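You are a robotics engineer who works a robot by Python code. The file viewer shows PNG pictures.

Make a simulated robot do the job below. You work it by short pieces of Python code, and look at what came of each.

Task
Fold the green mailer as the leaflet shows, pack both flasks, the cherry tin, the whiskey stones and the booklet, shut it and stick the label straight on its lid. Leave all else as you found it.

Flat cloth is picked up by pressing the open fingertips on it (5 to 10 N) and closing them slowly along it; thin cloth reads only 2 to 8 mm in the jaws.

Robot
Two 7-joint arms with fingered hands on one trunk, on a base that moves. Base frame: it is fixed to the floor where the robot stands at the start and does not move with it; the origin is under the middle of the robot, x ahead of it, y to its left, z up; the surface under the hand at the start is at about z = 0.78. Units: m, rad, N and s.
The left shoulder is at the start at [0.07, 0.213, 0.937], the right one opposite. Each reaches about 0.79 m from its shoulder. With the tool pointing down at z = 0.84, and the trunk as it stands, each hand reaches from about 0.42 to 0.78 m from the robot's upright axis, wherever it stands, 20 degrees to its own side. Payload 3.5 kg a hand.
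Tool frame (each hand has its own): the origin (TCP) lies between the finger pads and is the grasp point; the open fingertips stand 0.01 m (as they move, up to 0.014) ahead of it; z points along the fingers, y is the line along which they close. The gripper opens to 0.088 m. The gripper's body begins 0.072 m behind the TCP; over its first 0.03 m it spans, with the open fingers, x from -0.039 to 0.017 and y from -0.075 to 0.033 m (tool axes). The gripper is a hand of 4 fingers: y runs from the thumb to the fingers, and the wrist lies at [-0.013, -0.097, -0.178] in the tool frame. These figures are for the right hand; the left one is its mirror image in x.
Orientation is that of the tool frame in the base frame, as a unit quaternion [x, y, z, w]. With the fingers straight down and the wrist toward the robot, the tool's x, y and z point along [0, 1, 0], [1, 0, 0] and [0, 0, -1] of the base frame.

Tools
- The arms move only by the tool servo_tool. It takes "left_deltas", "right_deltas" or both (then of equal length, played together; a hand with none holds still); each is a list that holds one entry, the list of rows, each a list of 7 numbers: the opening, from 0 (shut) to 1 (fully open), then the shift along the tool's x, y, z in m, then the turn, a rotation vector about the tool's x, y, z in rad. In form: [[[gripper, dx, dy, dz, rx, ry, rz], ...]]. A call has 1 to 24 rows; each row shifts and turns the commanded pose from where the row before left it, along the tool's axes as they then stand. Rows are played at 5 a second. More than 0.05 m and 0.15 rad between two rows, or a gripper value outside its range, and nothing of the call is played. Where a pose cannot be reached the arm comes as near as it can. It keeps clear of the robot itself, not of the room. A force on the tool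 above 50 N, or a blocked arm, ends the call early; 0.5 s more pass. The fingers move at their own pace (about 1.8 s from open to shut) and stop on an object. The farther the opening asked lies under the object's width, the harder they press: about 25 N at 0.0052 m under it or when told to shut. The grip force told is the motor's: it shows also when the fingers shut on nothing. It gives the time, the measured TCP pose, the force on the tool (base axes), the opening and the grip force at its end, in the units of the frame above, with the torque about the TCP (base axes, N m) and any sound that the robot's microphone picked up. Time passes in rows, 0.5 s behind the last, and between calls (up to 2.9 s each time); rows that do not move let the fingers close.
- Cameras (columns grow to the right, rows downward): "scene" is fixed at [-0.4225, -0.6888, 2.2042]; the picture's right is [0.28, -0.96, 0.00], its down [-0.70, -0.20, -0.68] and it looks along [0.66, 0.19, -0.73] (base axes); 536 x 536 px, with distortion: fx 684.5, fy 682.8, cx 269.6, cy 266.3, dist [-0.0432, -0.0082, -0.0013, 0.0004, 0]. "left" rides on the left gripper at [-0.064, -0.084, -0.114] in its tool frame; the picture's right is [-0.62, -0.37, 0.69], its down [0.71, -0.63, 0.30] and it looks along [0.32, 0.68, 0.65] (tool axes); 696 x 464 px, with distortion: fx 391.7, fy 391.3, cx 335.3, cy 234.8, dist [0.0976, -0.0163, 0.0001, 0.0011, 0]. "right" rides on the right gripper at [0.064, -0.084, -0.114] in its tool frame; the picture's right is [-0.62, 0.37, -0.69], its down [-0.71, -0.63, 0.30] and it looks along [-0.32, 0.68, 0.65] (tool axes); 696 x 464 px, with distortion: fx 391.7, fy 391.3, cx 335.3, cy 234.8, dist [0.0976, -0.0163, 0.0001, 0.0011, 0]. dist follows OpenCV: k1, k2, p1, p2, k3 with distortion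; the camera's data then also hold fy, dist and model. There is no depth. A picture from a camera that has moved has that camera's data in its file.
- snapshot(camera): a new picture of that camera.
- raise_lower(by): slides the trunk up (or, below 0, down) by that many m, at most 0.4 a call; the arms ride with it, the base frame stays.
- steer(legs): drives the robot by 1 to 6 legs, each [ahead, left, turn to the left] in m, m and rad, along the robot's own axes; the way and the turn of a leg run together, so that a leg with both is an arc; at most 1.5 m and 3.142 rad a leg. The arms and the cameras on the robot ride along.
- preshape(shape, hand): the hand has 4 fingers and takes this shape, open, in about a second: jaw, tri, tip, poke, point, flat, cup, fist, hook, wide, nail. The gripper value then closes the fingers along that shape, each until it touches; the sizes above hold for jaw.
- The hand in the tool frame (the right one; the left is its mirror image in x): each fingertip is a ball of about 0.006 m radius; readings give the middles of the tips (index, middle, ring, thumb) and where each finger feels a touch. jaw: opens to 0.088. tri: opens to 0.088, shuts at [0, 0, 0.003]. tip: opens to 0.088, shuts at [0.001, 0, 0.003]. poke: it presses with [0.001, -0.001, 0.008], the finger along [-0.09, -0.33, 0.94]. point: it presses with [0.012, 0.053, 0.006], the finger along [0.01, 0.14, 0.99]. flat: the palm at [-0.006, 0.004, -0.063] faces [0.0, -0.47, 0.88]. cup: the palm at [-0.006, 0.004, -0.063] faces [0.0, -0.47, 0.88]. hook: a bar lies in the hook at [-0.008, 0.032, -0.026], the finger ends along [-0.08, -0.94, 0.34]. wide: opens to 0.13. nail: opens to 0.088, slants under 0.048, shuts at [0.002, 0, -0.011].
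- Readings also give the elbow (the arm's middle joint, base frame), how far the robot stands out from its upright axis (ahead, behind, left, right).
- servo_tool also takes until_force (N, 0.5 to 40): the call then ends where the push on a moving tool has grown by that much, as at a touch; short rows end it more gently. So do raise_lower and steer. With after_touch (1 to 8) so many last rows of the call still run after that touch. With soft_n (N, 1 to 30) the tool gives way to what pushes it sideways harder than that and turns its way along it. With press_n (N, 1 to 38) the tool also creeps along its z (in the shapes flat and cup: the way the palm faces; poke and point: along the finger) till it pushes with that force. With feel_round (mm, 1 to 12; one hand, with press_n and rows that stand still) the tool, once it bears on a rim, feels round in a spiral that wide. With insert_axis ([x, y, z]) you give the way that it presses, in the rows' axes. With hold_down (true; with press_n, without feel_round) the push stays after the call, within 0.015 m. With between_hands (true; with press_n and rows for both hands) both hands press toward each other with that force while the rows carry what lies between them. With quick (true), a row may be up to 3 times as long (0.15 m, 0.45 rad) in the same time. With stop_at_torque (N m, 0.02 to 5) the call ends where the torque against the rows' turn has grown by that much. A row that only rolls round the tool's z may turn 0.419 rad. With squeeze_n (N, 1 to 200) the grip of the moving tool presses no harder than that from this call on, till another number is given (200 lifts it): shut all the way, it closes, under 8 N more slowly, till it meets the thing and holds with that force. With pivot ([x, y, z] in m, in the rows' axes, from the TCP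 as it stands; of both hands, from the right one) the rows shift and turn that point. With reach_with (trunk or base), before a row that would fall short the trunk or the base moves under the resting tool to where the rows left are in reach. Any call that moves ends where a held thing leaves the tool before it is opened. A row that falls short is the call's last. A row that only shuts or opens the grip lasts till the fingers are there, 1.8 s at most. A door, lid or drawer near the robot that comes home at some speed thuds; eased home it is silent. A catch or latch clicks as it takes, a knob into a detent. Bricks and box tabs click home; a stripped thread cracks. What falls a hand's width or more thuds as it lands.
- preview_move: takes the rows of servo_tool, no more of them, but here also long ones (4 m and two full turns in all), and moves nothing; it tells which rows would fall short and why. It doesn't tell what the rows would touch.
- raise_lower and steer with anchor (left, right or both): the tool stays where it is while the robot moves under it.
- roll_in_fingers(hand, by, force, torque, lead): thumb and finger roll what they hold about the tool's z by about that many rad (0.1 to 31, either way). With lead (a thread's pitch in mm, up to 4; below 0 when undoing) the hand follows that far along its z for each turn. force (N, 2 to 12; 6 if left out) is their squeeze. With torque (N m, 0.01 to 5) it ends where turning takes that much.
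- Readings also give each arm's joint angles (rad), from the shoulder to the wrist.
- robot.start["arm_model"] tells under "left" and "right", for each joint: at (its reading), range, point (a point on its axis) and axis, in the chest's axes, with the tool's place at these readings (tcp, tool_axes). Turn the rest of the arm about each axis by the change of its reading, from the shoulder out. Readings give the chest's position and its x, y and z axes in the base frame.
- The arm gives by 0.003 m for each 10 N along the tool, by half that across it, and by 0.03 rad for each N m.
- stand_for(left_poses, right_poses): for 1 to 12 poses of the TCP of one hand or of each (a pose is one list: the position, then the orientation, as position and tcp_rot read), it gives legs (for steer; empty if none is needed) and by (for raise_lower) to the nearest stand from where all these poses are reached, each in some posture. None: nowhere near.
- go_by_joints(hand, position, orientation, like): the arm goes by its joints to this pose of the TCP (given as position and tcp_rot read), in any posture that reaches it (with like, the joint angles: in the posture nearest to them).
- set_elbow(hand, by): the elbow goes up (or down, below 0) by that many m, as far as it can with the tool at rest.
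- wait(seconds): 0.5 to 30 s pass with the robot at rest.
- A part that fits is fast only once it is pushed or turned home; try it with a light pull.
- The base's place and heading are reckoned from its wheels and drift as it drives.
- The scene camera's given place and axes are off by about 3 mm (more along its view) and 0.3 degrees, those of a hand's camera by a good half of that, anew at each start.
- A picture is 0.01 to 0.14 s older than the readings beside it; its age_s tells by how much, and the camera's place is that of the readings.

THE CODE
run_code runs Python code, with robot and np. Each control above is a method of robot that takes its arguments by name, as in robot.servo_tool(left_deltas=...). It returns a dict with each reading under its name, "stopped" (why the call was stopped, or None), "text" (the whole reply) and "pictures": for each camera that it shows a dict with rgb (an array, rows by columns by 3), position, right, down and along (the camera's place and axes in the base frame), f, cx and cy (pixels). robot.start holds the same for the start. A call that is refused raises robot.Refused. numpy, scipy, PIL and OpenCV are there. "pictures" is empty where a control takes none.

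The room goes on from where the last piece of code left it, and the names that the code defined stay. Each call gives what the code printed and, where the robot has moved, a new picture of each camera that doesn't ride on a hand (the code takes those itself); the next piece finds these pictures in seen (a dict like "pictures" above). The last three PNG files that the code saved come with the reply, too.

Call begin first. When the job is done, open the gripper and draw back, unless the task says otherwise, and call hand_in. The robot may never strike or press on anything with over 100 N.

Request:
begin()

```text
The code runs in /workdir/runs/start0.
t: 0.0
left_position: [0.5055, 0.2463, 0.9875]
left_tcp_rot: [0.708, 0.707, 0.0, 0.0]
left_contact_force: [0.0, 1.0, 0.2]
left_moment: [-0.01, -0.01, -0.01]
left_grip_width: 0.0875
left_grip_force: 0.0
left_shape: jaw
left_fingertips: [[-0.0054, 0.0488, 0.0022], [0.0091, 0.0495, 0.0018], [0.0224, 0.0497, 0.0004], [0.0006, -0.0507, 0.0012]]
left_joint angles: [2.965, 0.492, 0.489, 1.759, 0.806, -0.518, -0.461]
left_elbow: [0.1427, 0.3385, 1.1938]
right_position: [0.4377, -0.1685, 0.9055]
right_tcp_rot: [0.708, 0.707, -0.001, -0.001]
right_contact_force: [0.2, -0.8, 0.5]
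right_moment: [0.01, 0.01, 0.03]
right_grip_width: 0.0877
right_grip_force: 0.0
right_shape: jaw
right_fingertips: [[0.0048, 0.0489, 0.0018], [-0.0093, 0.0503, 0.0028], [-0.023, 0.0501, 0.0], [0.0004, -0.0497, 0.0014]]
right_joint angles: [2.964, 0.501, 0.668, 2.227, 0.822, -0.246, -0.051]
right_elbow: [0.1394, -0.3381, 1.1985]
trunk travel left (down, up): [-0.5, 0.34]
robot x, y, heading: [-0.0032, -0.0007, -0.004]
stands out: [0.569, 0.265, 0.415, 0.412]
chest position: [0.0025, 0.0013, 0.9367]
chest axes: [[1.0, 0.0, -0.0022], [0.0, 1.0, -0.0002], [0.0022, 0.0002, 1.0]]
at 0 s; pictures: scene
```

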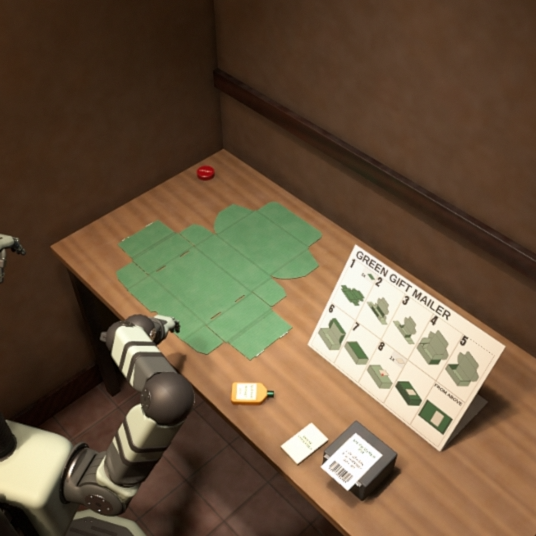

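```python
from PIL import Image
import cv2, json
print(robot.start.keys())
print(robot.start['arm_model'])
sc=robot.start['pictures']['scene']
print({k:v for k,v in sc.items() if k!='rgb'})
Image.fromarray(sc['rgb']).resize((1608,1608),Image.LANCZOS).save('scene_big.png')
for h in ['left','right']:
    r=robot.snapshot(camera=h)
    p=r['pictures'][h]
    print({k:v for k,v in p.items() if k!='rgb'})
    Image.fromarray(p['rgb']).save(h+'.png')
print(r['text'])
```

```text
dict_keys(['stopped', 'text', 't', 'left_position', 'left_tcp_rot', 'left_contact_force', 'left_moment', 'left_grip_width', 'left_grip_force', 'left_shape', 'left_fingertips', 'left_joint angles', 'left_elbow', 'right_position', 'right_tcp_rot', 'right_contact_force', 'right_moment', 'right_grip_width', 'right_grip_force', 'right_shape', 'right_fingertips', 'right_joint angles', 'right_elbow', 'trunk travel left (down, up)', 'robot x, y, heading', 'stands out', 'chest position', 'chest axes', 'pictures', 'arm_model'])
{'left': {'at': [2.96462, 0.49148, 0.48817, 1.75842, 0.80704, -0.51819, -0.46112], 'range': [[-1.15192, 2.96706], [-0.40143, 2.56563], [-2.56563, 2.56563], [0.03491, 2.51327], [-1.46608, 1.46608], [-2.00713, 2.00713], [-3.00197, 3.00197]], 'point': [[0.0679, 0.1452, 0.0003], [0.0679, 0.2127, 0.0004], [0.0815, 0.2545, 0.0772], [0.1394, 0.34, 0.2584], [0.3401, 0.2416, 0.2615], [0.4036, 0.2576, 0.2309], [0.4369, 0.2576, 0.1871]], 'axis': [[0.0, -1.0, -0.0002], [-0.9848, 0.0, 0.1739], [-0.1533, -0.4718, -0.8682], [0.3893, 0.7787, -0.4919], [0.3201, 0.3864, 0.865], [0.3546, -0.8956, 0.2688], [-0.6046, -0.0002, 0.7965]], 'slides': [False, False, False, False, False, False, False], 'tcp': [0.5011, 0.2451, 0.0534], 'tool_axes': [[-0.0001, 1.0, 0.0002], [1.0, 0.0001, 0.0035], [0.0035, 0.0002, -1.0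]]}, 'right': {'at': [2.96392, 0.50108, 0.66864, 2.22756, 0.82275, -0.24574, -0.05009], 'range': [[-1.15192, 2.96706], [-0.40143, 2.56563], [-2.56563, 2.56563], [0.03491, 2.51327], [-1.46608, 1.46608], [-2.00713, 2.00713], [-3.00197, 3.00197]], 'point': [[0.0679, -0.1456, 0.0003], [0.0679, -0.2131, 0.0003], [0.0815, -0.2556, 0.0767], [0.1369, -0.3391, 0.2596], [0.279, -0.1801, 0.1928], [0.3354, -0.181, 0.1475], [0.3686, -0.181, 0.1037]], 'axis': [[0.0, -1.0, -0.0002], [0.9847, 0.0, -0.1745], [0.153, -0.4805, 0.8635], [-0.5447, 0.6881, 0.4794], [-0.6246, 0.0486, -0.7794], [-0.0397, -0.9987, -0.0304], [0.6046, 0.0002, -0.7965]], 'slides': [False, False, False, False, False, False, False], 'tcp': [0.4329, -0.1683, -0.03], 'tool_axes': [[-0.0001, 1.0, 0.0002], [1.0, 0.0001, 0.0035], [0.0035, 0.0002, -1.0]]}}
{'position': array([-0.4225, -0.6888,  2.2042]), 'right': array([ 0.2763, -0.9611,  0.    ]), 'down': array([-0.7016, -0.2017, -0.6834]), 'along': array([ 0.6568,  0.1888, -0.73  ]), 'f': 684.5, 'cx': 269.6, 'cy': 266.3, 'fy': 682.8, 'dist': array([-0.0432, -0.0082, -0.0013,  0.0004,  0.    ]), 'model': 'radial', 'age_s': 0.027}
{'position': array([0.4227, 0.1827, 1.101 ]), 'right': array([-0.3691, -0.6199, -0.6924]), 'down': array([-0.6309,  0.7142, -0.3031]), 'along': array([ 0.6824,  0.325 , -0.6547]), 'f': 391.7, 'cx': 335.3, 'cy': 234.8, 'fy': 391.3, 'dist': array([ 0.0976, -0.0163,  0.0001,  0.0011,  0.    ]), 'model': 'radial', 'age_s': 0.027}
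{'position': array([ 0.354 , -0.1041,  1.0184]), 'right': array([ 0.3689, -0.619 ,  0.6933]), 'down': array([-0.6305, -0.7147, -0.3027]), 'along': array([ 0.6829, -0.3255, -0.654 ]), 'f': 391.7, 'cx': 335.3, 'cy': 234.8, 'fy': 391.3, 'dist': array([ 0.0976, -0.0163,  0.0001,  0.0011,  0.    ]), 'model': 'radial', 'age_s': 0.026}
taken
at 0 s; pictures: scene_big.png, left.png, right.png
```

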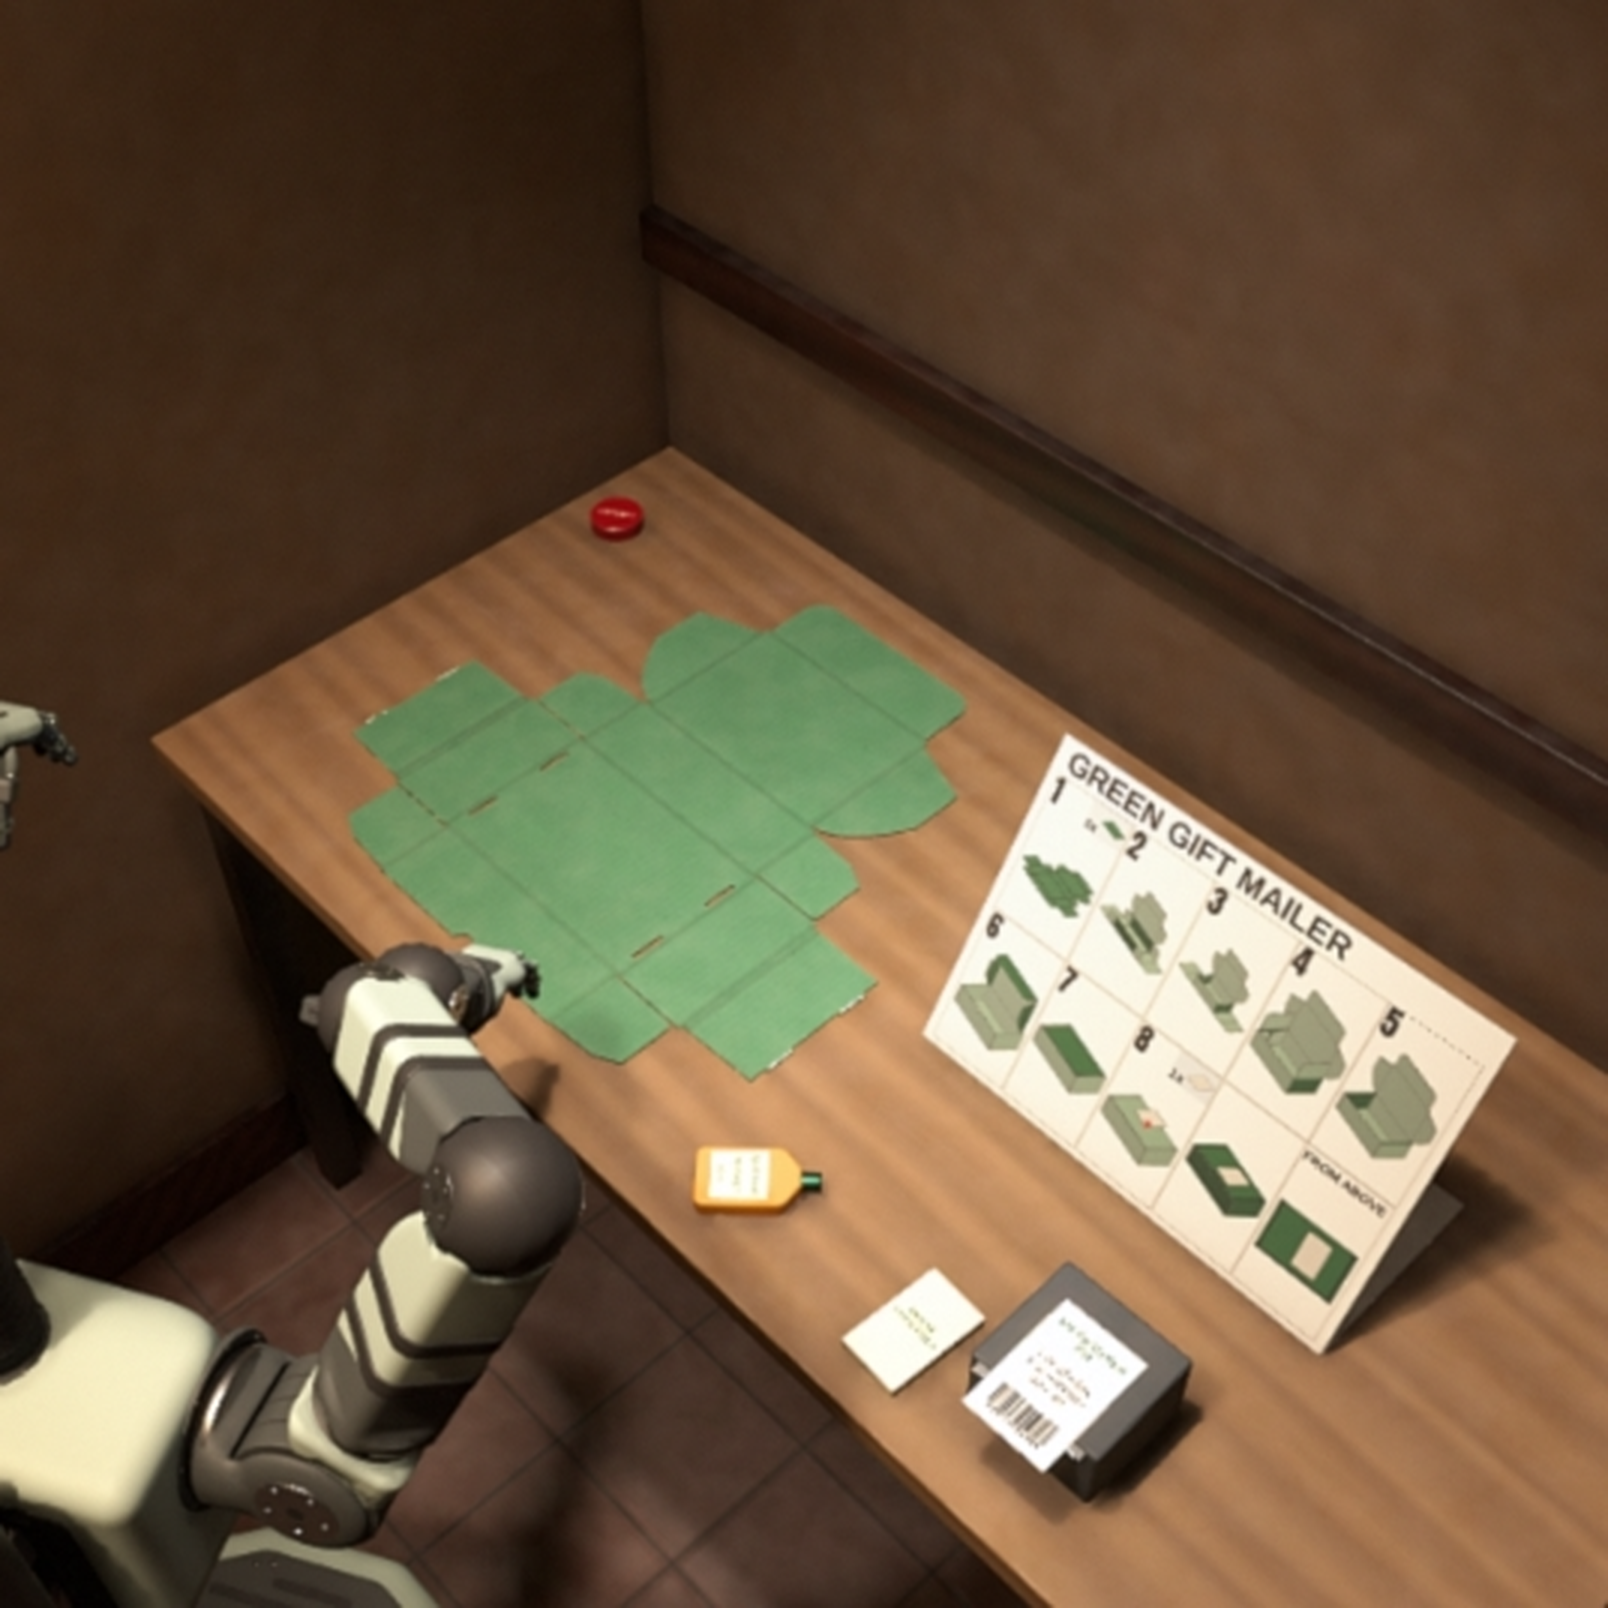

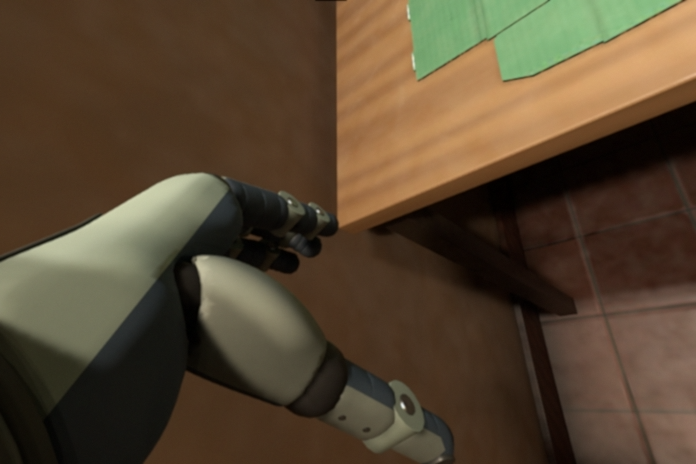

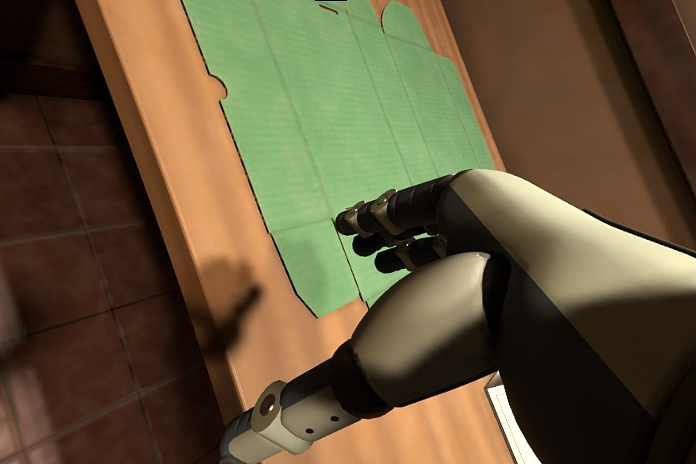

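```python
lib = r'''
import numpy as np, cv2
from PIL import Image, ImageDraw
from scipy.spatial.transform import Rotation as Rot, Slerp
np.set_printoptions(precision=4, suppress=True, linewidth=150)
def Kmat(p): return np.array([[p['f'],0,p['cx']],[0,p.get('fy',p['f']),p['cy']],[0,0,1.]])
def Rcam(p):
    R=np.array([p['right'],p['down'],p['along']],float)
    U,_,Vt=np.linalg.svd(R); return U@Vt
def ray(p,uv):
    uv=np.array(uv,float).reshape(-1,1,2)
    n=cv2.undistortPointsIter(uv,Kmat(p),np.array(p['dist'],float),None,None,(cv2.TERM_CRITERIA_COUNT|cv2.TERM_CRITERIA_EPS,50,1e-9)).reshape(-1,2)
    d=np.c_[n,np.ones(len(n))]@Rcam(p)
    return d/np.linalg.norm(d,axis=1,keepdims=True)
def unproj(p,uv,z):
    d=ray(p,uv); o=np.array(p['position'])
    t=(z-o[2])/d[:,2]
    out=o+d*t[:,None]
    return out[0] if np.array(uv).ndim==1 else out
def unproj_plane(p,uv,p0,n):
    d=ray(p,uv); o=np.array(p['position']); n=np.array(n,float)
    t=((np.array(p0)-o)@n)/(d@n)
    out=o+d*t[:,None]
    return out[0] if np.array(uv).ndim==1 else out
def proj(p,X):
    X=np.array(X,float); Xc=(X.reshape(-1,3)-np.array(p['position']))@Rcam(p).T
    uv,_=cv2.projectPoints(Xc,np.zeros(3),np.zeros(3),Kmat(p),np.array(p['dist'],float))
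    uv=uv.reshape(-1,2)
    return uv[0] if X.ndim==1 else uv
def triang(obs):
    A=np.zeros((3,3)); b=np.zeros(3)
    for p,uv in obs:
        d=ray(p,uv)[0]; M=np.eye(3)-np.outer(d,d); A+=M; b+=M@np.array(p['position'])
    X=np.linalg.solve(A,b)
    return X,[np.round(proj(p,X)-np.array(uv),1) for p,uv in obs]
def warp_plane(p,o,ex,ey,w,h,res):
    # picture of a plane; o top-left, ex right, ey down
    nx,ny=int(round(w/res)),int(round(h/res))
    gx,gy=np.meshgrid(np.arange(nx)*res,np.arange(ny)*res)
    X=np.array(o)+gx[...,None]*np.array(ex)+gy[...,None]*np.array(ey)
    Xc=(X-np.array(p['position']))@Rcam(p).T
    z=Xc[...,2]; ok=z>0.01
    x=Xc[...,0]/np.where(ok,z,1); y=Xc[...,1]/np.where(ok,z,1)
    k1,k2,p1,p2,k3=p['dist']; r2=x*x+y*y; ok&=r2<2.0
    f=1+k1*r2+k2*r2*r2+k3*r2**3
    xd=x*f+2*p1*x*y+p2*(r2+2*x*x); yd=y*f+p1*(r2+2*y*y)+2*p2*x*y
    u=np.where(ok,xd*p['f']+p['cx'],-10).astype(np.float32); v=np.where(ok,yd*p.get('fy',p['f'])+p['cy'],-10).astype(np.float32)
    return cv2.remap(np.ascontiguousarray(p['rgb']),u,v,cv2.INTER_CUBIC)
def ortho(p,z,x0,x1,y0,y1,res=0.001,grid=0.05,name=None):
    # top view: up = +x, left = +y
    im=warp_plane(p,[x1,y1,z],[0,-1,0],[-1,0,0],y1-y0,x1-x0,res)
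    I=Image.fromarray(im); D=ImageDraw.Draw(I)
    if grid:
        for x in np.arange(np.ceil(x0/grid),np.floor(x1/grid)+1)*grid:
            v=(x1-x)/res; D.text((2,v-5),'%.2f'%x,fill=(255,255,0))
            for y in np.arange(np.ceil(y0/grid),np.floor(y1/grid)+1)*grid:
                u=(y1-y)/res; D.line([u-3,v,u+3,v],fill=(255,255,0)); D.line([u,v-3,u,v+3],fill=(255,255,0))
        for y in np.arange(np.ceil(y0/grid),np.floor(y1/grid)+1)*grid:
            D.text(((y1-y)/res-12,2),'%.2f'%y,fill=(255,255,0))
    if name: I.save(name)
    return I
def crop(p,box,s,name):
    I=Image.fromarray(p['rgb']).crop(box); I=I.resize((int(I.width*s),int(I.height*s)),Image.LANCZOS); I.save(name); return I
'''
open('lib.py','w').write(lib); exec(lib)
ortho(sc,0.78,0.3,1.2,-1.1,0.4,res=0.001,name='o.png')
crop(sc,(300,235,515,460),6,'leaf.png')
```

```text
at 0 s; pictures: o.png, leaf.png
```

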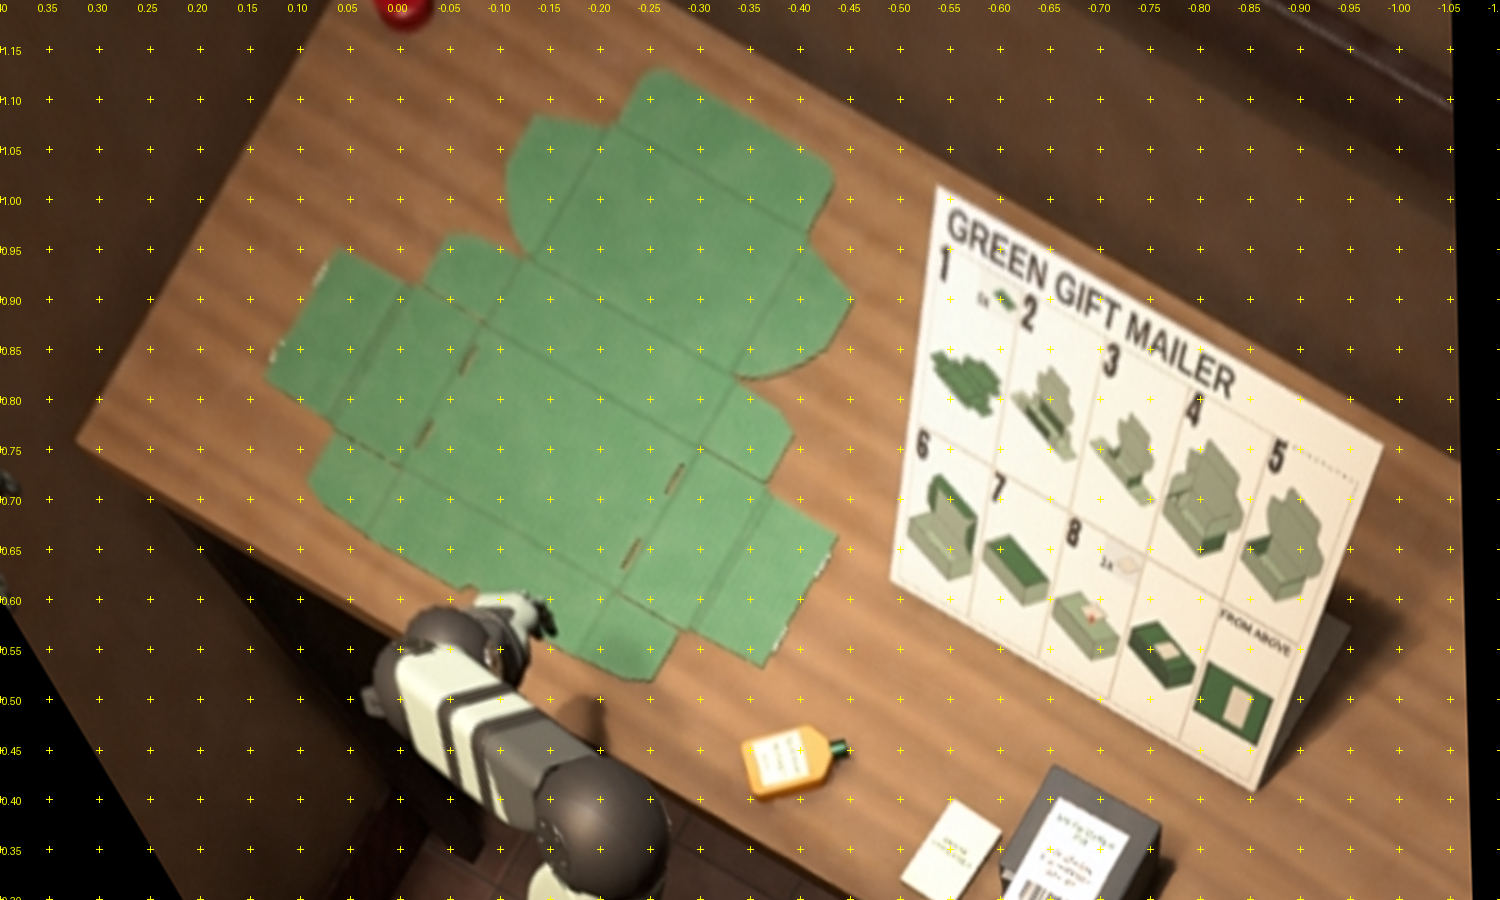

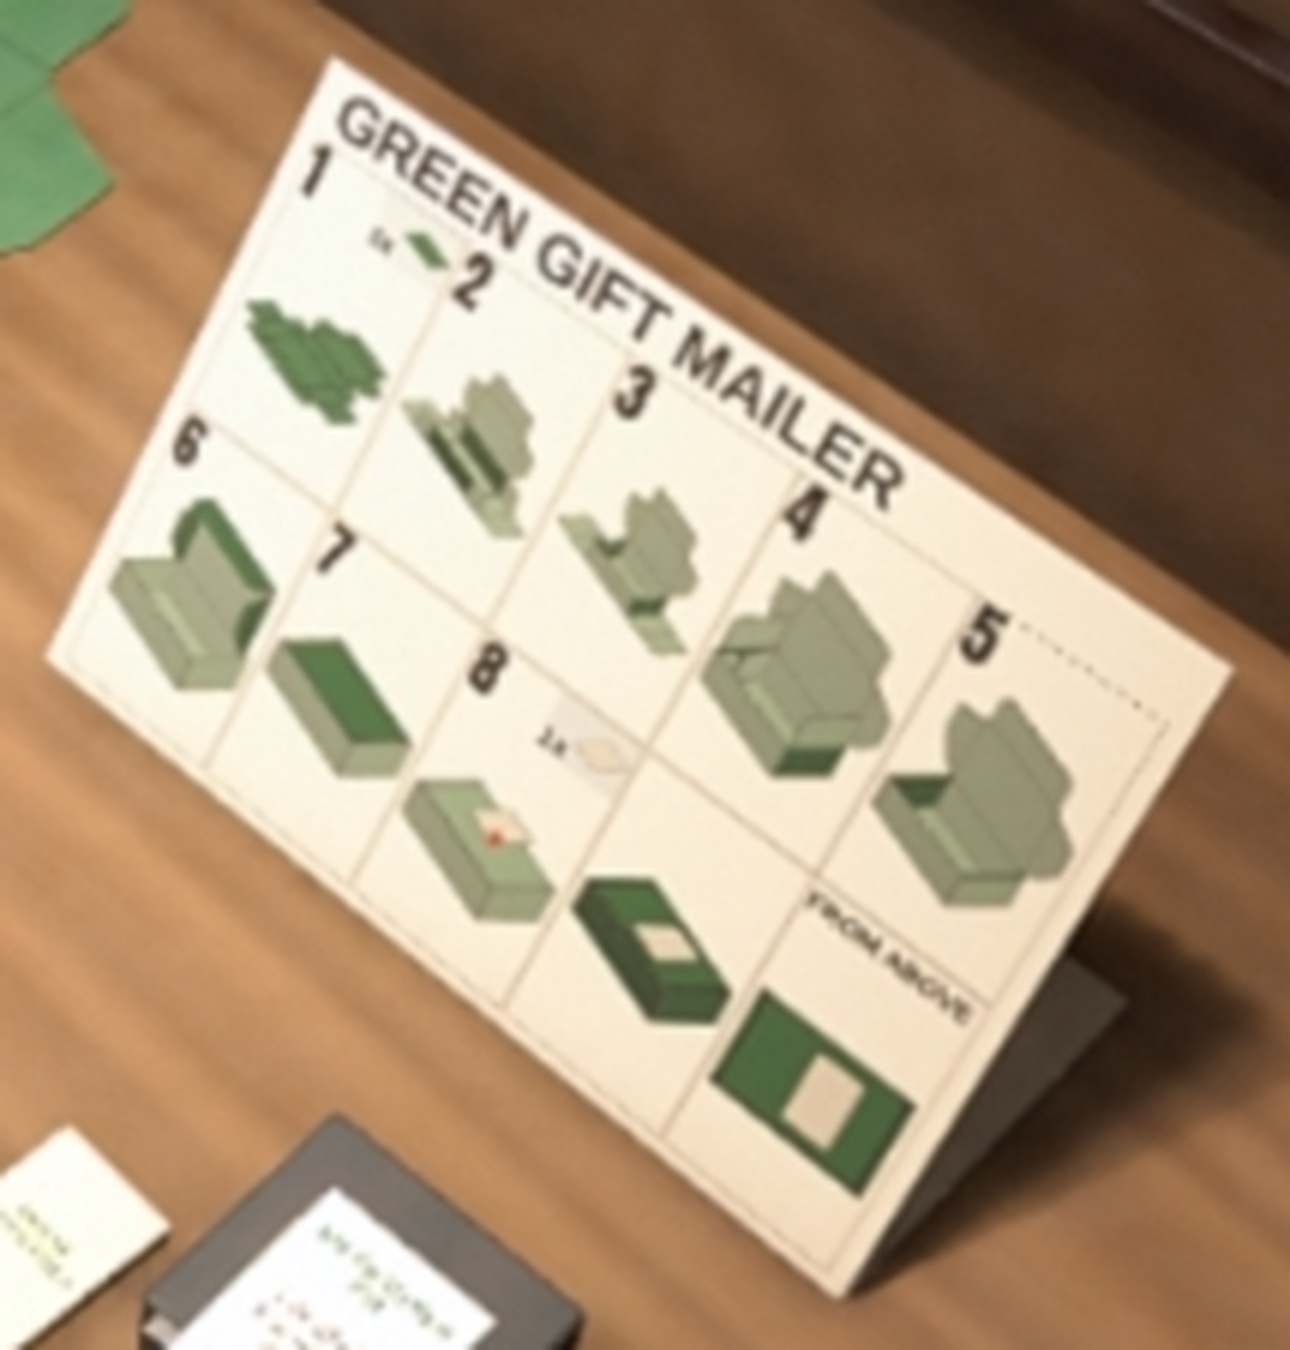

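```python
lib2 = r'''
S={}   # last readings
def upd(r):
    for k,v in r.items():
        if k not in('pictures',): S[k]=v
    return r
def pose(h): return np.array(S[h+'_position'],float), Rot.from_quat(S[h+'_tcp_rot'])
def Rz(a): return Rot.from_rotvec([0,0,np.radians(a)])
def RA(ax,a):
    ax=np.array(ax,float); return Rot.from_rotvec(ax/np.linalg.norm(ax)*np.radians(a))
RDOWN=Rot.from_matrix(np.array([[0,1,0],[1,0,0],[0,0,-1.]]).T)
CAMP={'right':np.array([0.064,-0.084,-0.114]),'left':np.array([-0.064,-0.084,-0.114])}
def rows_between(p0,R0,p1,R1,g0,g1,n):
    rv=(R0.inv()*R1).as_rotvec()/n; rows=[]; R=R0
    for i in range(n):
        d=R.inv().apply((p1-p0)/n); rows.append([float(g1 if g0 is None else g0+(g1-g0)*(i+1)/n),*map(float,d),*map(float,rv)]); R=R*Rot.from_rotvec(rv)
    return rows
def nsteps(p0,R0,p1,R1,st,ang):
    return max(1,int(np.ceil(np.linalg.norm(p1-p0)/st-1e-9)),int(np.ceil((R0.inv()*R1).magnitude()/ang-1e-9)))
'''
open('lib2.py','w').write(lib2); exec(lib2)
upd(robot.start)
AM=robot.start['arm_model']
def fk(h,q,chest=None,axes=None):
    m=AM[h]; R=Rot.identity(); t=np.zeros(3); pts=[]
    for i in range(7):
        pt=R.apply(m['point'][i])+t; ax=R.apply(m['axis'][i]); pts.append(pt)
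        Ri=Rot.from_rotvec(ax/np.linalg.norm(ax)*(q[i]-m['at'][i]))
        R=Ri*R; t=Ri.apply(t-pt)+pt
    tcp=R.apply(m['tcp'])+t; Rt=R*Rot.from_matrix(np.array(m['tool_axes']).T)
    c=np.array(S['chest position'] if chest is None else chest); C=Rot.from_matrix(np.array(S['chest axes'] if axes is None else axes).T)
    return C.apply(tcp)+c, C*Rt, C.apply(np.array(pts))+c
for h in ['left','right']:
    p,R,pts=fk(h,S[h+'_joint angles']); print(p,R.as_quat(),S[h+'_position']); print(pts)
# table corners
for uv in [(51,246.5),(223.5,149),(345,535),(535,359)]:
    print(uv,unproj(sc,uv,0.78))
for uv in [(308,344.5),(441,451.5)]: print(uv,unproj(sc,uv,0.78))
pr=robot.snapshot(camera='right')['pictures']['right']
pp,RR=pose('right'); RC_R=RR.inv().as_matrix()@Rcam(pr).T
pl=robot.snapshot(camera='left')['pictures']['left']
pp,RR=pose('left'); RC_L=RR.inv().as_matrix()@Rcam(pl).T
print(RC_R,RC_L)
a=ortho(pr,0.78,0.4,1.1,-0.45,0.25,name='a.png')
import inspect
print([m for m in dir(robot) if not m.startswith('_')])
```

```text
[0.5037 0.2459 0.9892] [0.7077 0.7066 0.0005 0.001 ] [0.5055, 0.2463, 0.9875]
[[0.0704 0.1465 0.9368]
 [0.0704 0.214  0.9369]
 [0.0841 0.2559 1.0137]
 [0.1423 0.3415 1.1947]
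 [0.343  0.2429 1.1975]
 [0.4064 0.2587 1.1668]
 [0.4397 0.2586 1.1229]]
[ 0.4355 -0.167   0.9058] [0.7069 0.7073 0.0005 0.0004] [0.4377, -0.1685, 0.9055]
[[ 0.0704 -0.1443  0.9369]
 [ 0.0704 -0.2118  0.9369]
 [ 0.0842 -0.2543  1.0133]
 [ 0.14   -0.3377  1.1961]
 [ 0.2821 -0.1789  1.129 ]
 [ 0.3384 -0.1798  1.0836]
 [ 0.3715 -0.1797  1.0397]]
(51, 246.5) [0.7576 0.3201 0.78  ]
(223.5, 149) [ 1.3418 -0.0185  0.78  ]
(345, 535) [ 0.159 -0.686  0.78 ]
(535, 359) [ 0.7336 -1.0593  0.78  ]
(308, 344.5) [ 0.6203 -0.492   0.78  ]
(441, 451.5) [ 0.4082 -0.8574  0.78  ]
[[-0.6185 -0.7156 -0.3245]
 [ 0.3678 -0.6286  0.6852]
 [-0.6944  0.3045  0.6521]] [[-0.6204  0.7133  0.326 ]
 [-0.3682 -0.6319  0.682 ]
 [ 0.6924  0.3031  0.6547]]
['Refused', 'start']
at 0 s; pictures: a.png
```

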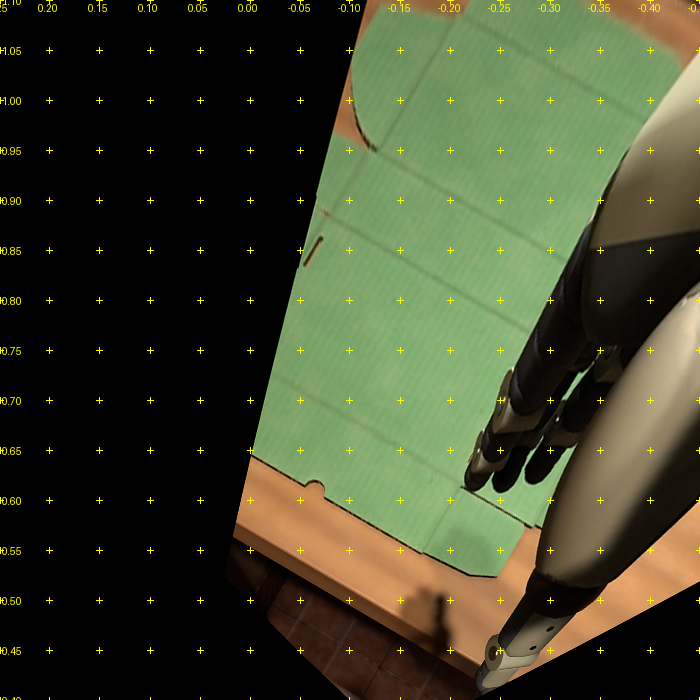

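```python
lib3 = r'''
TH=-30.5
WB=Rz(-TH)      # base -> table frame
BW=Rz(TH)
def pose(h): return WB.apply(np.array(S[h+'_position'],float)), WB*Rot.from_quat(S[h+'_tcp_rot'])
def force(h): return WB.apply(np.array(S[h+'_contact_force'],float))
def moment(h): return WB.apply(np.array(S[h+'_moment'],float))
def tips(h):
    p,R=pose(h); return p+R.apply(np.array(S[h+'_fingertips']))
def basepose():
    x,y,a=S['robot x, y, heading']; p=WB.apply([x,y,0]); return np.array([p[0],p[1],np.degrees(a)-TH])
def toW(p):
    q=dict(p)
    for k in('position','right','down','along'): q[k]=WB.apply(np.array(p[k],float))
    return q
def snap(c,name=None,s=1):
    p=toW(robot.snapshot(camera=c)['pictures'][c])
    if name:
        I=Image.fromarray(p['rgb'])
        if s!=1: I=I.resize((int(I.width*s),int(I.height*s)),Image.LANCZOS)
        I.save(name)
    return p
G={'left':1.0,'right':1.0}
def st(h=None,r=None):
    for k in ([h] if h else ['left','right']):
        p,R=pose(k); M=R.as_matrix()
        print(k[0].upper(),'p',p,'y',np.round(M[:,1],2),'z',np.round(M[:,2],2),'F',np.round(force(k),1),'w',S[k+'_grip_width'],'gf',S[k+'_grip_force'])
def extra(r):
    keys=set(robot.start.keys())
    e={k:v for k,v in r.items() if k not in keys}
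    if r.get('stopped'): print('  STOPPED:',r['stopped'])
    if e: print('  ',e)
def servo(**kw):
    r=robot.servo_tool(**kw); upd(r); extra(r); return r
def path_rows(h,wps,stp=0.03,ang=0.12,start=None):
    p,R=pose(h) if start is None else start; rows=[]
    for w in wps:
        p1=p if w[0] is None else np.array(w[0],float); R1=R if len(w)<2 or w[1] is None else w[1]
        if len(w)>2 and w[2] is not None: G[h]=w[2]
        n=w[3] if len(w)>3 else nsteps(p,R,p1,R1,stp,ang)
        rows+=rows_between(p,R,p1,R1,None,G[h],n); p,R=p1,R1
    return rows
def play(L=None,R=None,**kw):
    n=max(len(L or []),len(R or []))
    if L is not None and R is not None:
        L=L+[[L[-1][0],0,0,0,0,0,0]]*(n-len(L)); R=R+[[R[-1][0],0,0,0,0,0,0]]*(n-len(R))
    k=int(np.ceil(n/24)); m=int(np.ceil(n/k))
    for i in range(0,n,m):
        a=dict(kw)
        if L is not None: a['left_deltas']=[L[i:i+m]]
        if R is not None: a['right_deltas']=[R[i:i+m]]
        r=servo(**a)
        if r['stopped']: break
    return r
def go(h,wps,stp=0.03,ang=0.12,show=True,**kw):
    rows=path_rows(h,wps,stp,ang)
    r=play(**{h[0].upper():rows},**kw)
    if show: st(h)
    return r
def mv(h,p=None,R=None,g=None,**kw): return go(h,[(p,R,g)],**kw)
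def rel(h,d,**kw): return mv(h,pose(h)[0]+np.array(d,float),**kw)
def prev(h,wps,start=None):
    g=G[h]; p,R=pose(h) if start is None else start; rows=[]
    for w in wps:
        p1=np.array(w[0],float); R1=w[1]; rows+=rows_between(p,R,p1,R1,None,g,1); p,R=p1,R1
    r=robot.preview_move(**{h+'_deltas':[rows]}); return r['text']
def gbj(h,p,R,like=None):
    kw={} if like is None else {'like':[float(x) for x in like]}
    r=robot.go_by_joints(hand=h,position=[float(x) for x in BW.apply(p)],orientation=[float(x) for x in (BW*R).as_quat()],**kw); upd(r); extra(r); st(h); return r
def trunk(by,**kw):
    r=robot.raise_lower(by=float(by),**kw); upd(r); extra(r); print('chest',S['chest position']); return r
def drive_to(u,v,a=0,**kw):
    b=basepose(); d=Rz(-b[2]).apply([u-b[0],v-b[1],0]); legs=[]
    if np.hypot(d[0],d[1])>0.002: legs.append([float(d[0]),float(d[1]),0.])
    if abs(a-b[2])>0.3: legs.append([0.,0.,float(np.radians(a-b[2]))])
    r=robot.steer(legs=legs,**kw); upd(r); extra(r); print('base',basepose()); return r
def shape(h,s):
    r=robot.preshape(shape=s,hand=h); upd(r); extra(r); G[h]=1.0; return r
def wait(s=0.5):
    r=robot.wait(seconds=s); upd(r); extra(r); return r
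def frame(z,y):
    z=np.array(z,float); z/=np.linalg.norm(z); y=np.array(y,float); y=y-z*(y@z); y/=np.linalg.norm(y)
    return Rot.from_matrix(np.array([np.cross(y,z),y,z]).T)
def links(h):
    p,R,pts=fk(h,S[h+'_joint angles']); return WB.apply(pts)
'''
open('lib3.py','w').write(lib3); exec(lib3)
scW=toW(sc)
trunk(0.25)
drive_to(*basepose()[:2],0)
st(); print(S['text'])
ortho(scW,0.78,0.4,1.25,-0.7,0.7,name='o.png')
pr=snap('right','right.png'); pl=snap('left','left.png')
```

```text
chest [0.0027, -0.0003, 1.1861]
base [ 0.0044 -0.0041 -0.2105]
L p [0.5055 0.246  1.2378] y [1. 0. 0.] z [ 0.  0. -1.] F [0.6 0.6 1. ] w 0.0875 gf 0.1
R p [ 0.4378 -0.1661  1.1551] y [ 1. -0. -0.] z [-0. -0. -1.] F [-0.2 -0.3 -0.1] w 0.0877 gf 0.0
t: 5.7
left_position: [0.5604, -0.0446, 1.2378]
left_tcp_rot: [0.868, 0.497, 0.0, 0.0]
left_contact_force: [0.8, 0.2, 1.0]
left_moment: [-0.01, 0.0, 0.03]
left_grip_width: 0.0875
left_grip_force: 0.1
left_shape: jaw
left_fingertips: [[-0.0054, 0.0488, 0.0022], [0.0091, 0.0495, 0.0018], [0.0224, 0.0497, 0.0004], [0.0006, -0.0507, 0.0012]]
left_joint angles: [2.965, 0.489, 0.487, 1.754, 0.806, -0.524, -0.463]
left_elbow: [0.2931, 0.2201, 1.4441]
right_position: [0.2929, -0.3653, 1.1551]
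right_tcp_rot: [0.868, 0.496, -0.001, -0.001]
right_contact_force: [-0.3, -0.2, -0.1]
right_moment: [-0.03, -0.01, 0.0]
right_grip_width: 0.0877
right_grip_force: 0.0
right_shape: jaw
right_fingertips: [[0.0048, 0.0489, 0.0018], [-0.0093, 0.0503, 0.0028], [-0.023, 0.0501, 0.0], [0.0004, -0.0497, 0.0014]]
right_joint angles: [2.967, 0.499, 0.667, 2.225, 0.82, -0.251, -0.051]
right_elbow: [-0.0524, -0.3627, 1.4454]
trunk travel left (down, up): [-0.749, 0.091]
robot x, y, heading: [0.0017, -0.0058, -0.536]
stands out: [0.57, 0.265, 0.415, 0.411]
chest position: [0.0037, -0.001, 1.1855]
chest axes: [[0.862, -0.5069, -0.0022], [0.5069, 0.862, -0.0006], [0.0022, -0.0006, 1.0]]
at 6 s; pictures: scene, o.png, right.png, left.png
```

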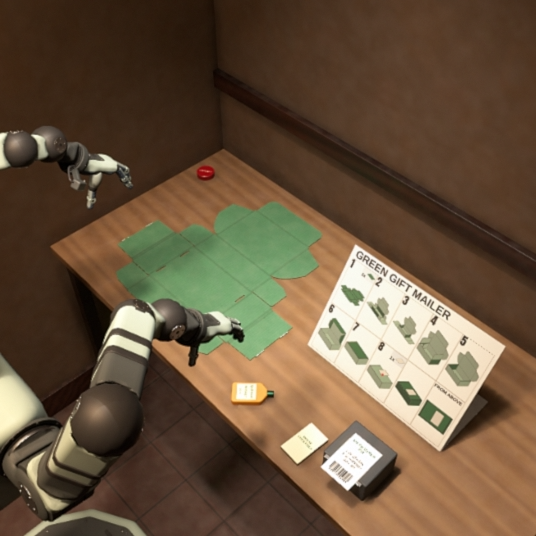

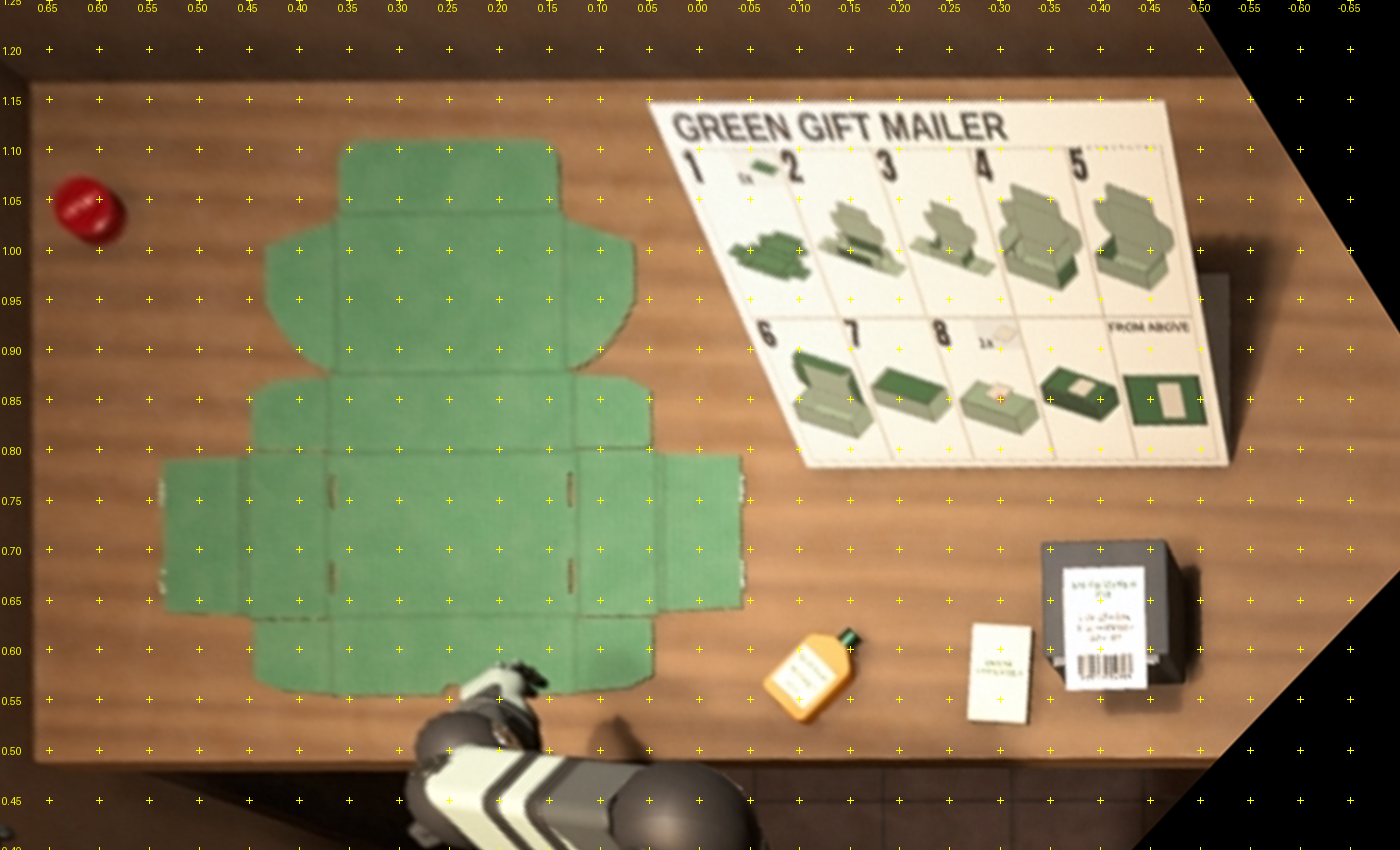

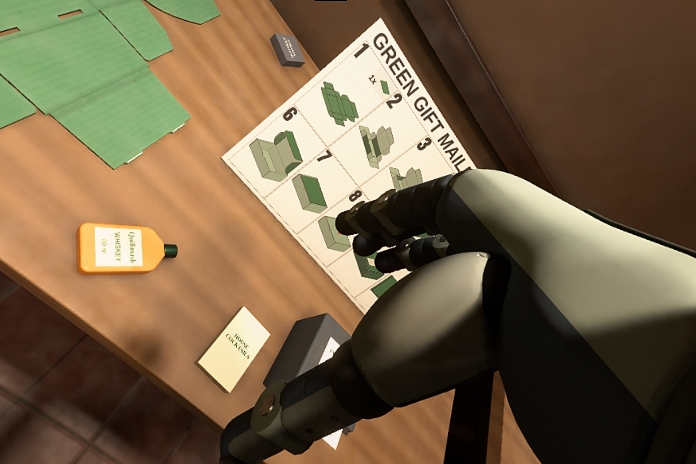

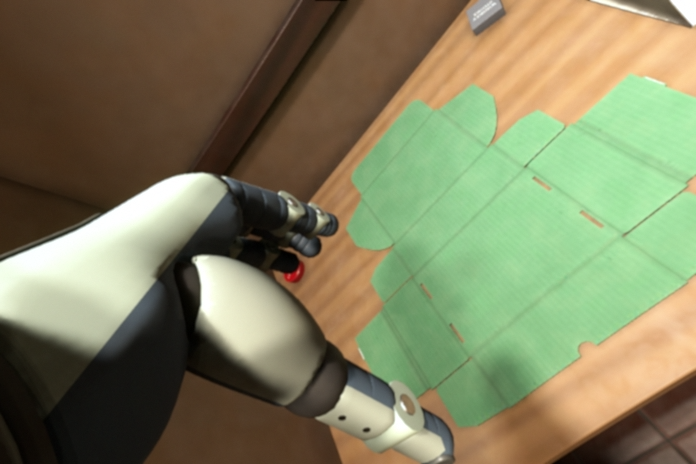

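```python
R1=Rz(-35)*RDOWN
print(prev('right',[([0.55,-0.33,1.0],R1)]))
mv('right',[0.55,-0.33,1.02],R1)
pr=snap('right','right.png',2)
print(unproj(pr,(288,55),0.79))
```

```text
every row is in reach
right fingertips at the last pose, as now bent (base frame): [[0.33, -0.607, 0.998], [0.317, -0.613, 0.997], [0.305, -0.619, 1.0], [0.284, -0.519, 0.999]]
   {"right joints allow a turn about the tool's z of": [1.396, -3.142]}
R p [ 0.5488 -0.33    1.0193] y [ 0.82 -0.57 -0.  ] z [-0. -0. -1.] F [0.4 0.1 0.1] w 0.0877 gf 0.1
[ 0.9781 -0.5003  0.79  ]
at 9 s; pictures: scene, right.png
```

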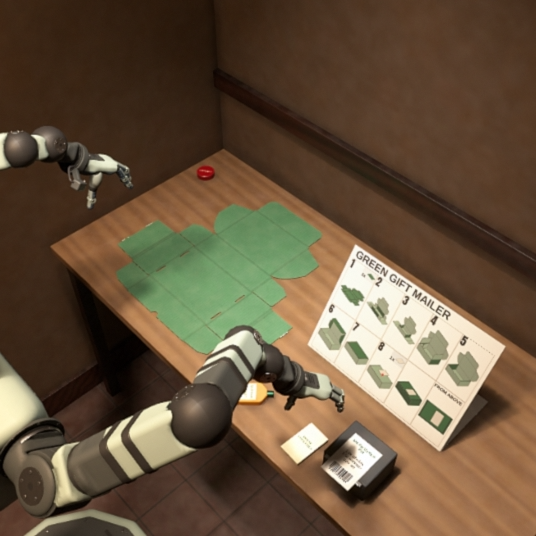

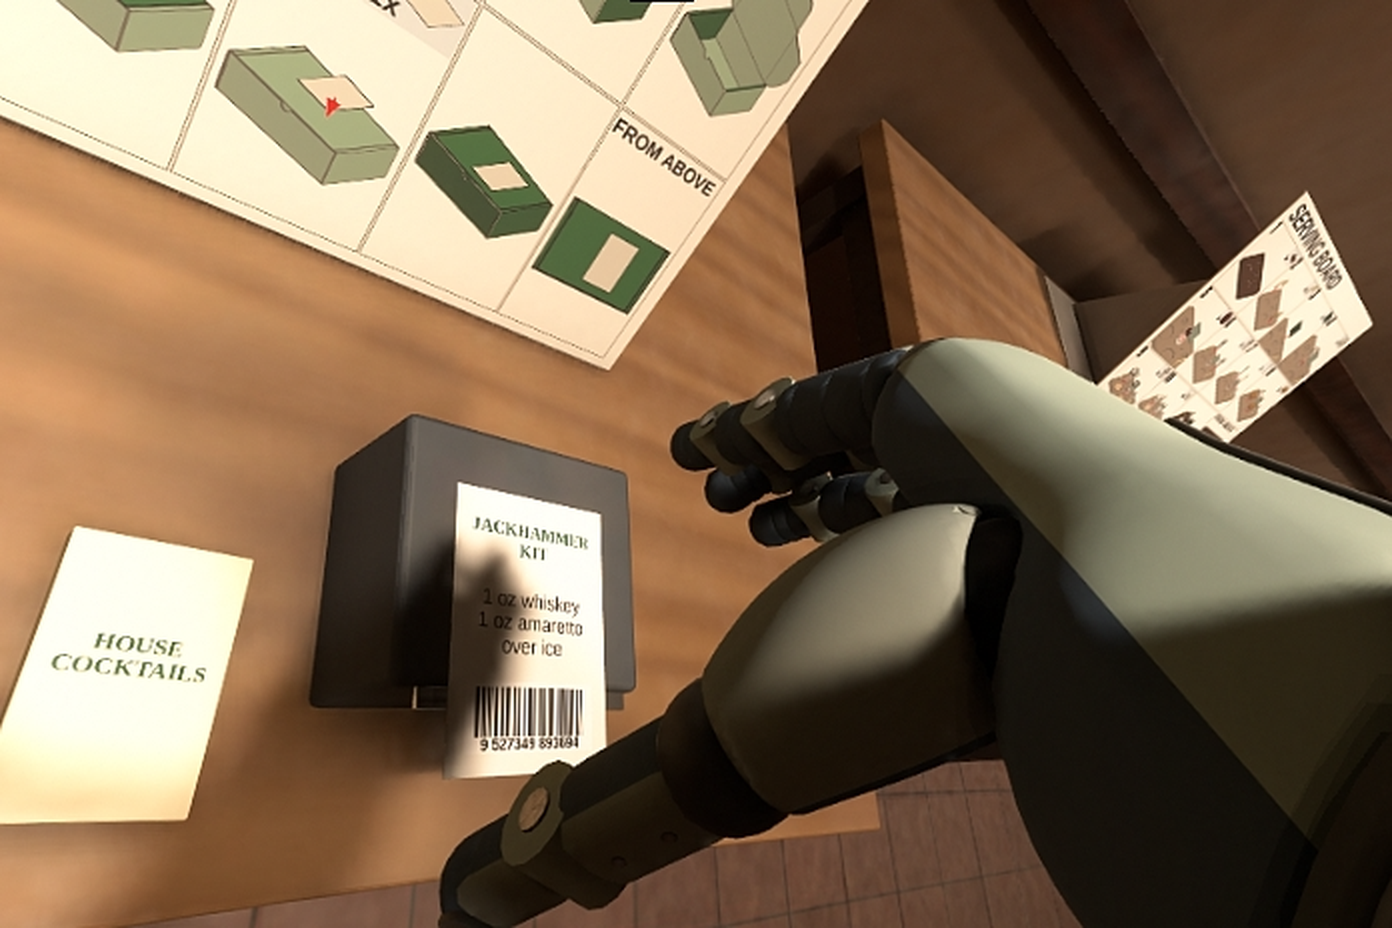

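```python
lib4 = r'''
def look_pose(h,cpos,target,Rref=None,px=None):
    RC=RC_R if h=='right' else RC_L
    if px is None: px=(250,130) if h=='right' else (440,130)
    d=np.array([(px[0]-335.3)/391.7,(px[1]-234.8)/391.3,1]); d/=np.linalg.norm(d)
    Rref=RDOWN if Rref is None else Rref
    dw=Rref.apply(RC@d); t=np.array(target,float)-np.array(cpos,float); t/=np.linalg.norm(t)
    ax=np.cross(dw,t); a=np.arctan2(np.linalg.norm(ax),dw@t)
    R=Rot.from_rotvec(ax/np.linalg.norm(ax)*a)*Rref
    return np.array(cpos,float)-R.apply(CAMP[h]),R
'''
open('lib4.py','w').write(lib4); exec(lib4)
prA=pr
# leaflet plane
BL=np.array([0.783,-0.107,0.78]); BR=np.array([0.783,-0.528,0.78])
for cp,tg in [([0.55,-0.22,1.10],[0.84,-0.22,0.93]),([0.55,-0.38,1.10],[0.84,-0.40,0.93])]:
    p,R=look_pose('right',cp,tg); print(p,R.as_matrix()[:,2],prev('right',[(p,R)]))
p,R=look_pose('right',[0.55,-0.22,1.10],[0.84,-0.22,0.93])
mv('right',p,R); pr1=snap('right','r1.png',2)
p,R=look_pose('right',[0.55,-0.38,1.10],[0.84,-0.42,0.95])
mv('right',p,R); pr2=snap('right','r2.png',2)
```

```text
[ 0.6568 -0.2842  1.0072] [ 0.2188 -0.001  -0.9758] every row is in reach
right fingertips at the last pose, as now bent (base frame): [[0.465, -0.601, 1.018], [0.459, -0.613, 1.017], [0.451, -0.625, 1.02], [0.379, -0.555, 0.997]]
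[ 0.6535 -0.4526  1.0096] [ 0.2175 -0.0464 -0.975 ] every row is in reach
right fingertips at the last pose, as now bent (base frame): [[0.375, -0.745, 1.02], [0.368, -0.758, 1.02], [0.359, -0.769, 1.023], [0.291, -0.696, 0.999]]
   {"right joints allow a turn about the tool's z of": [1.396, -1.571]}
R p [ 0.6556 -0.2887  1.0104] y [ 0.97 -0.    0.22] z [ 0.22 -0.01 -0.97] F [ 0.6 -0.4 -0.5] w 0.0877 gf 0.1
   {"right joints allow a turn about the tool's z of": [1.396, -1.047]}
R p [ 0.6552 -0.4585  1.0128] y [ 0.96 -0.08  0.27] z [ 0.27 -0.09 -0.96] F [ 1.  -0.6 -0.3] w 0.0877 gf 0.0
at 12 s; pictures: scene, r1.png, r2.png
```

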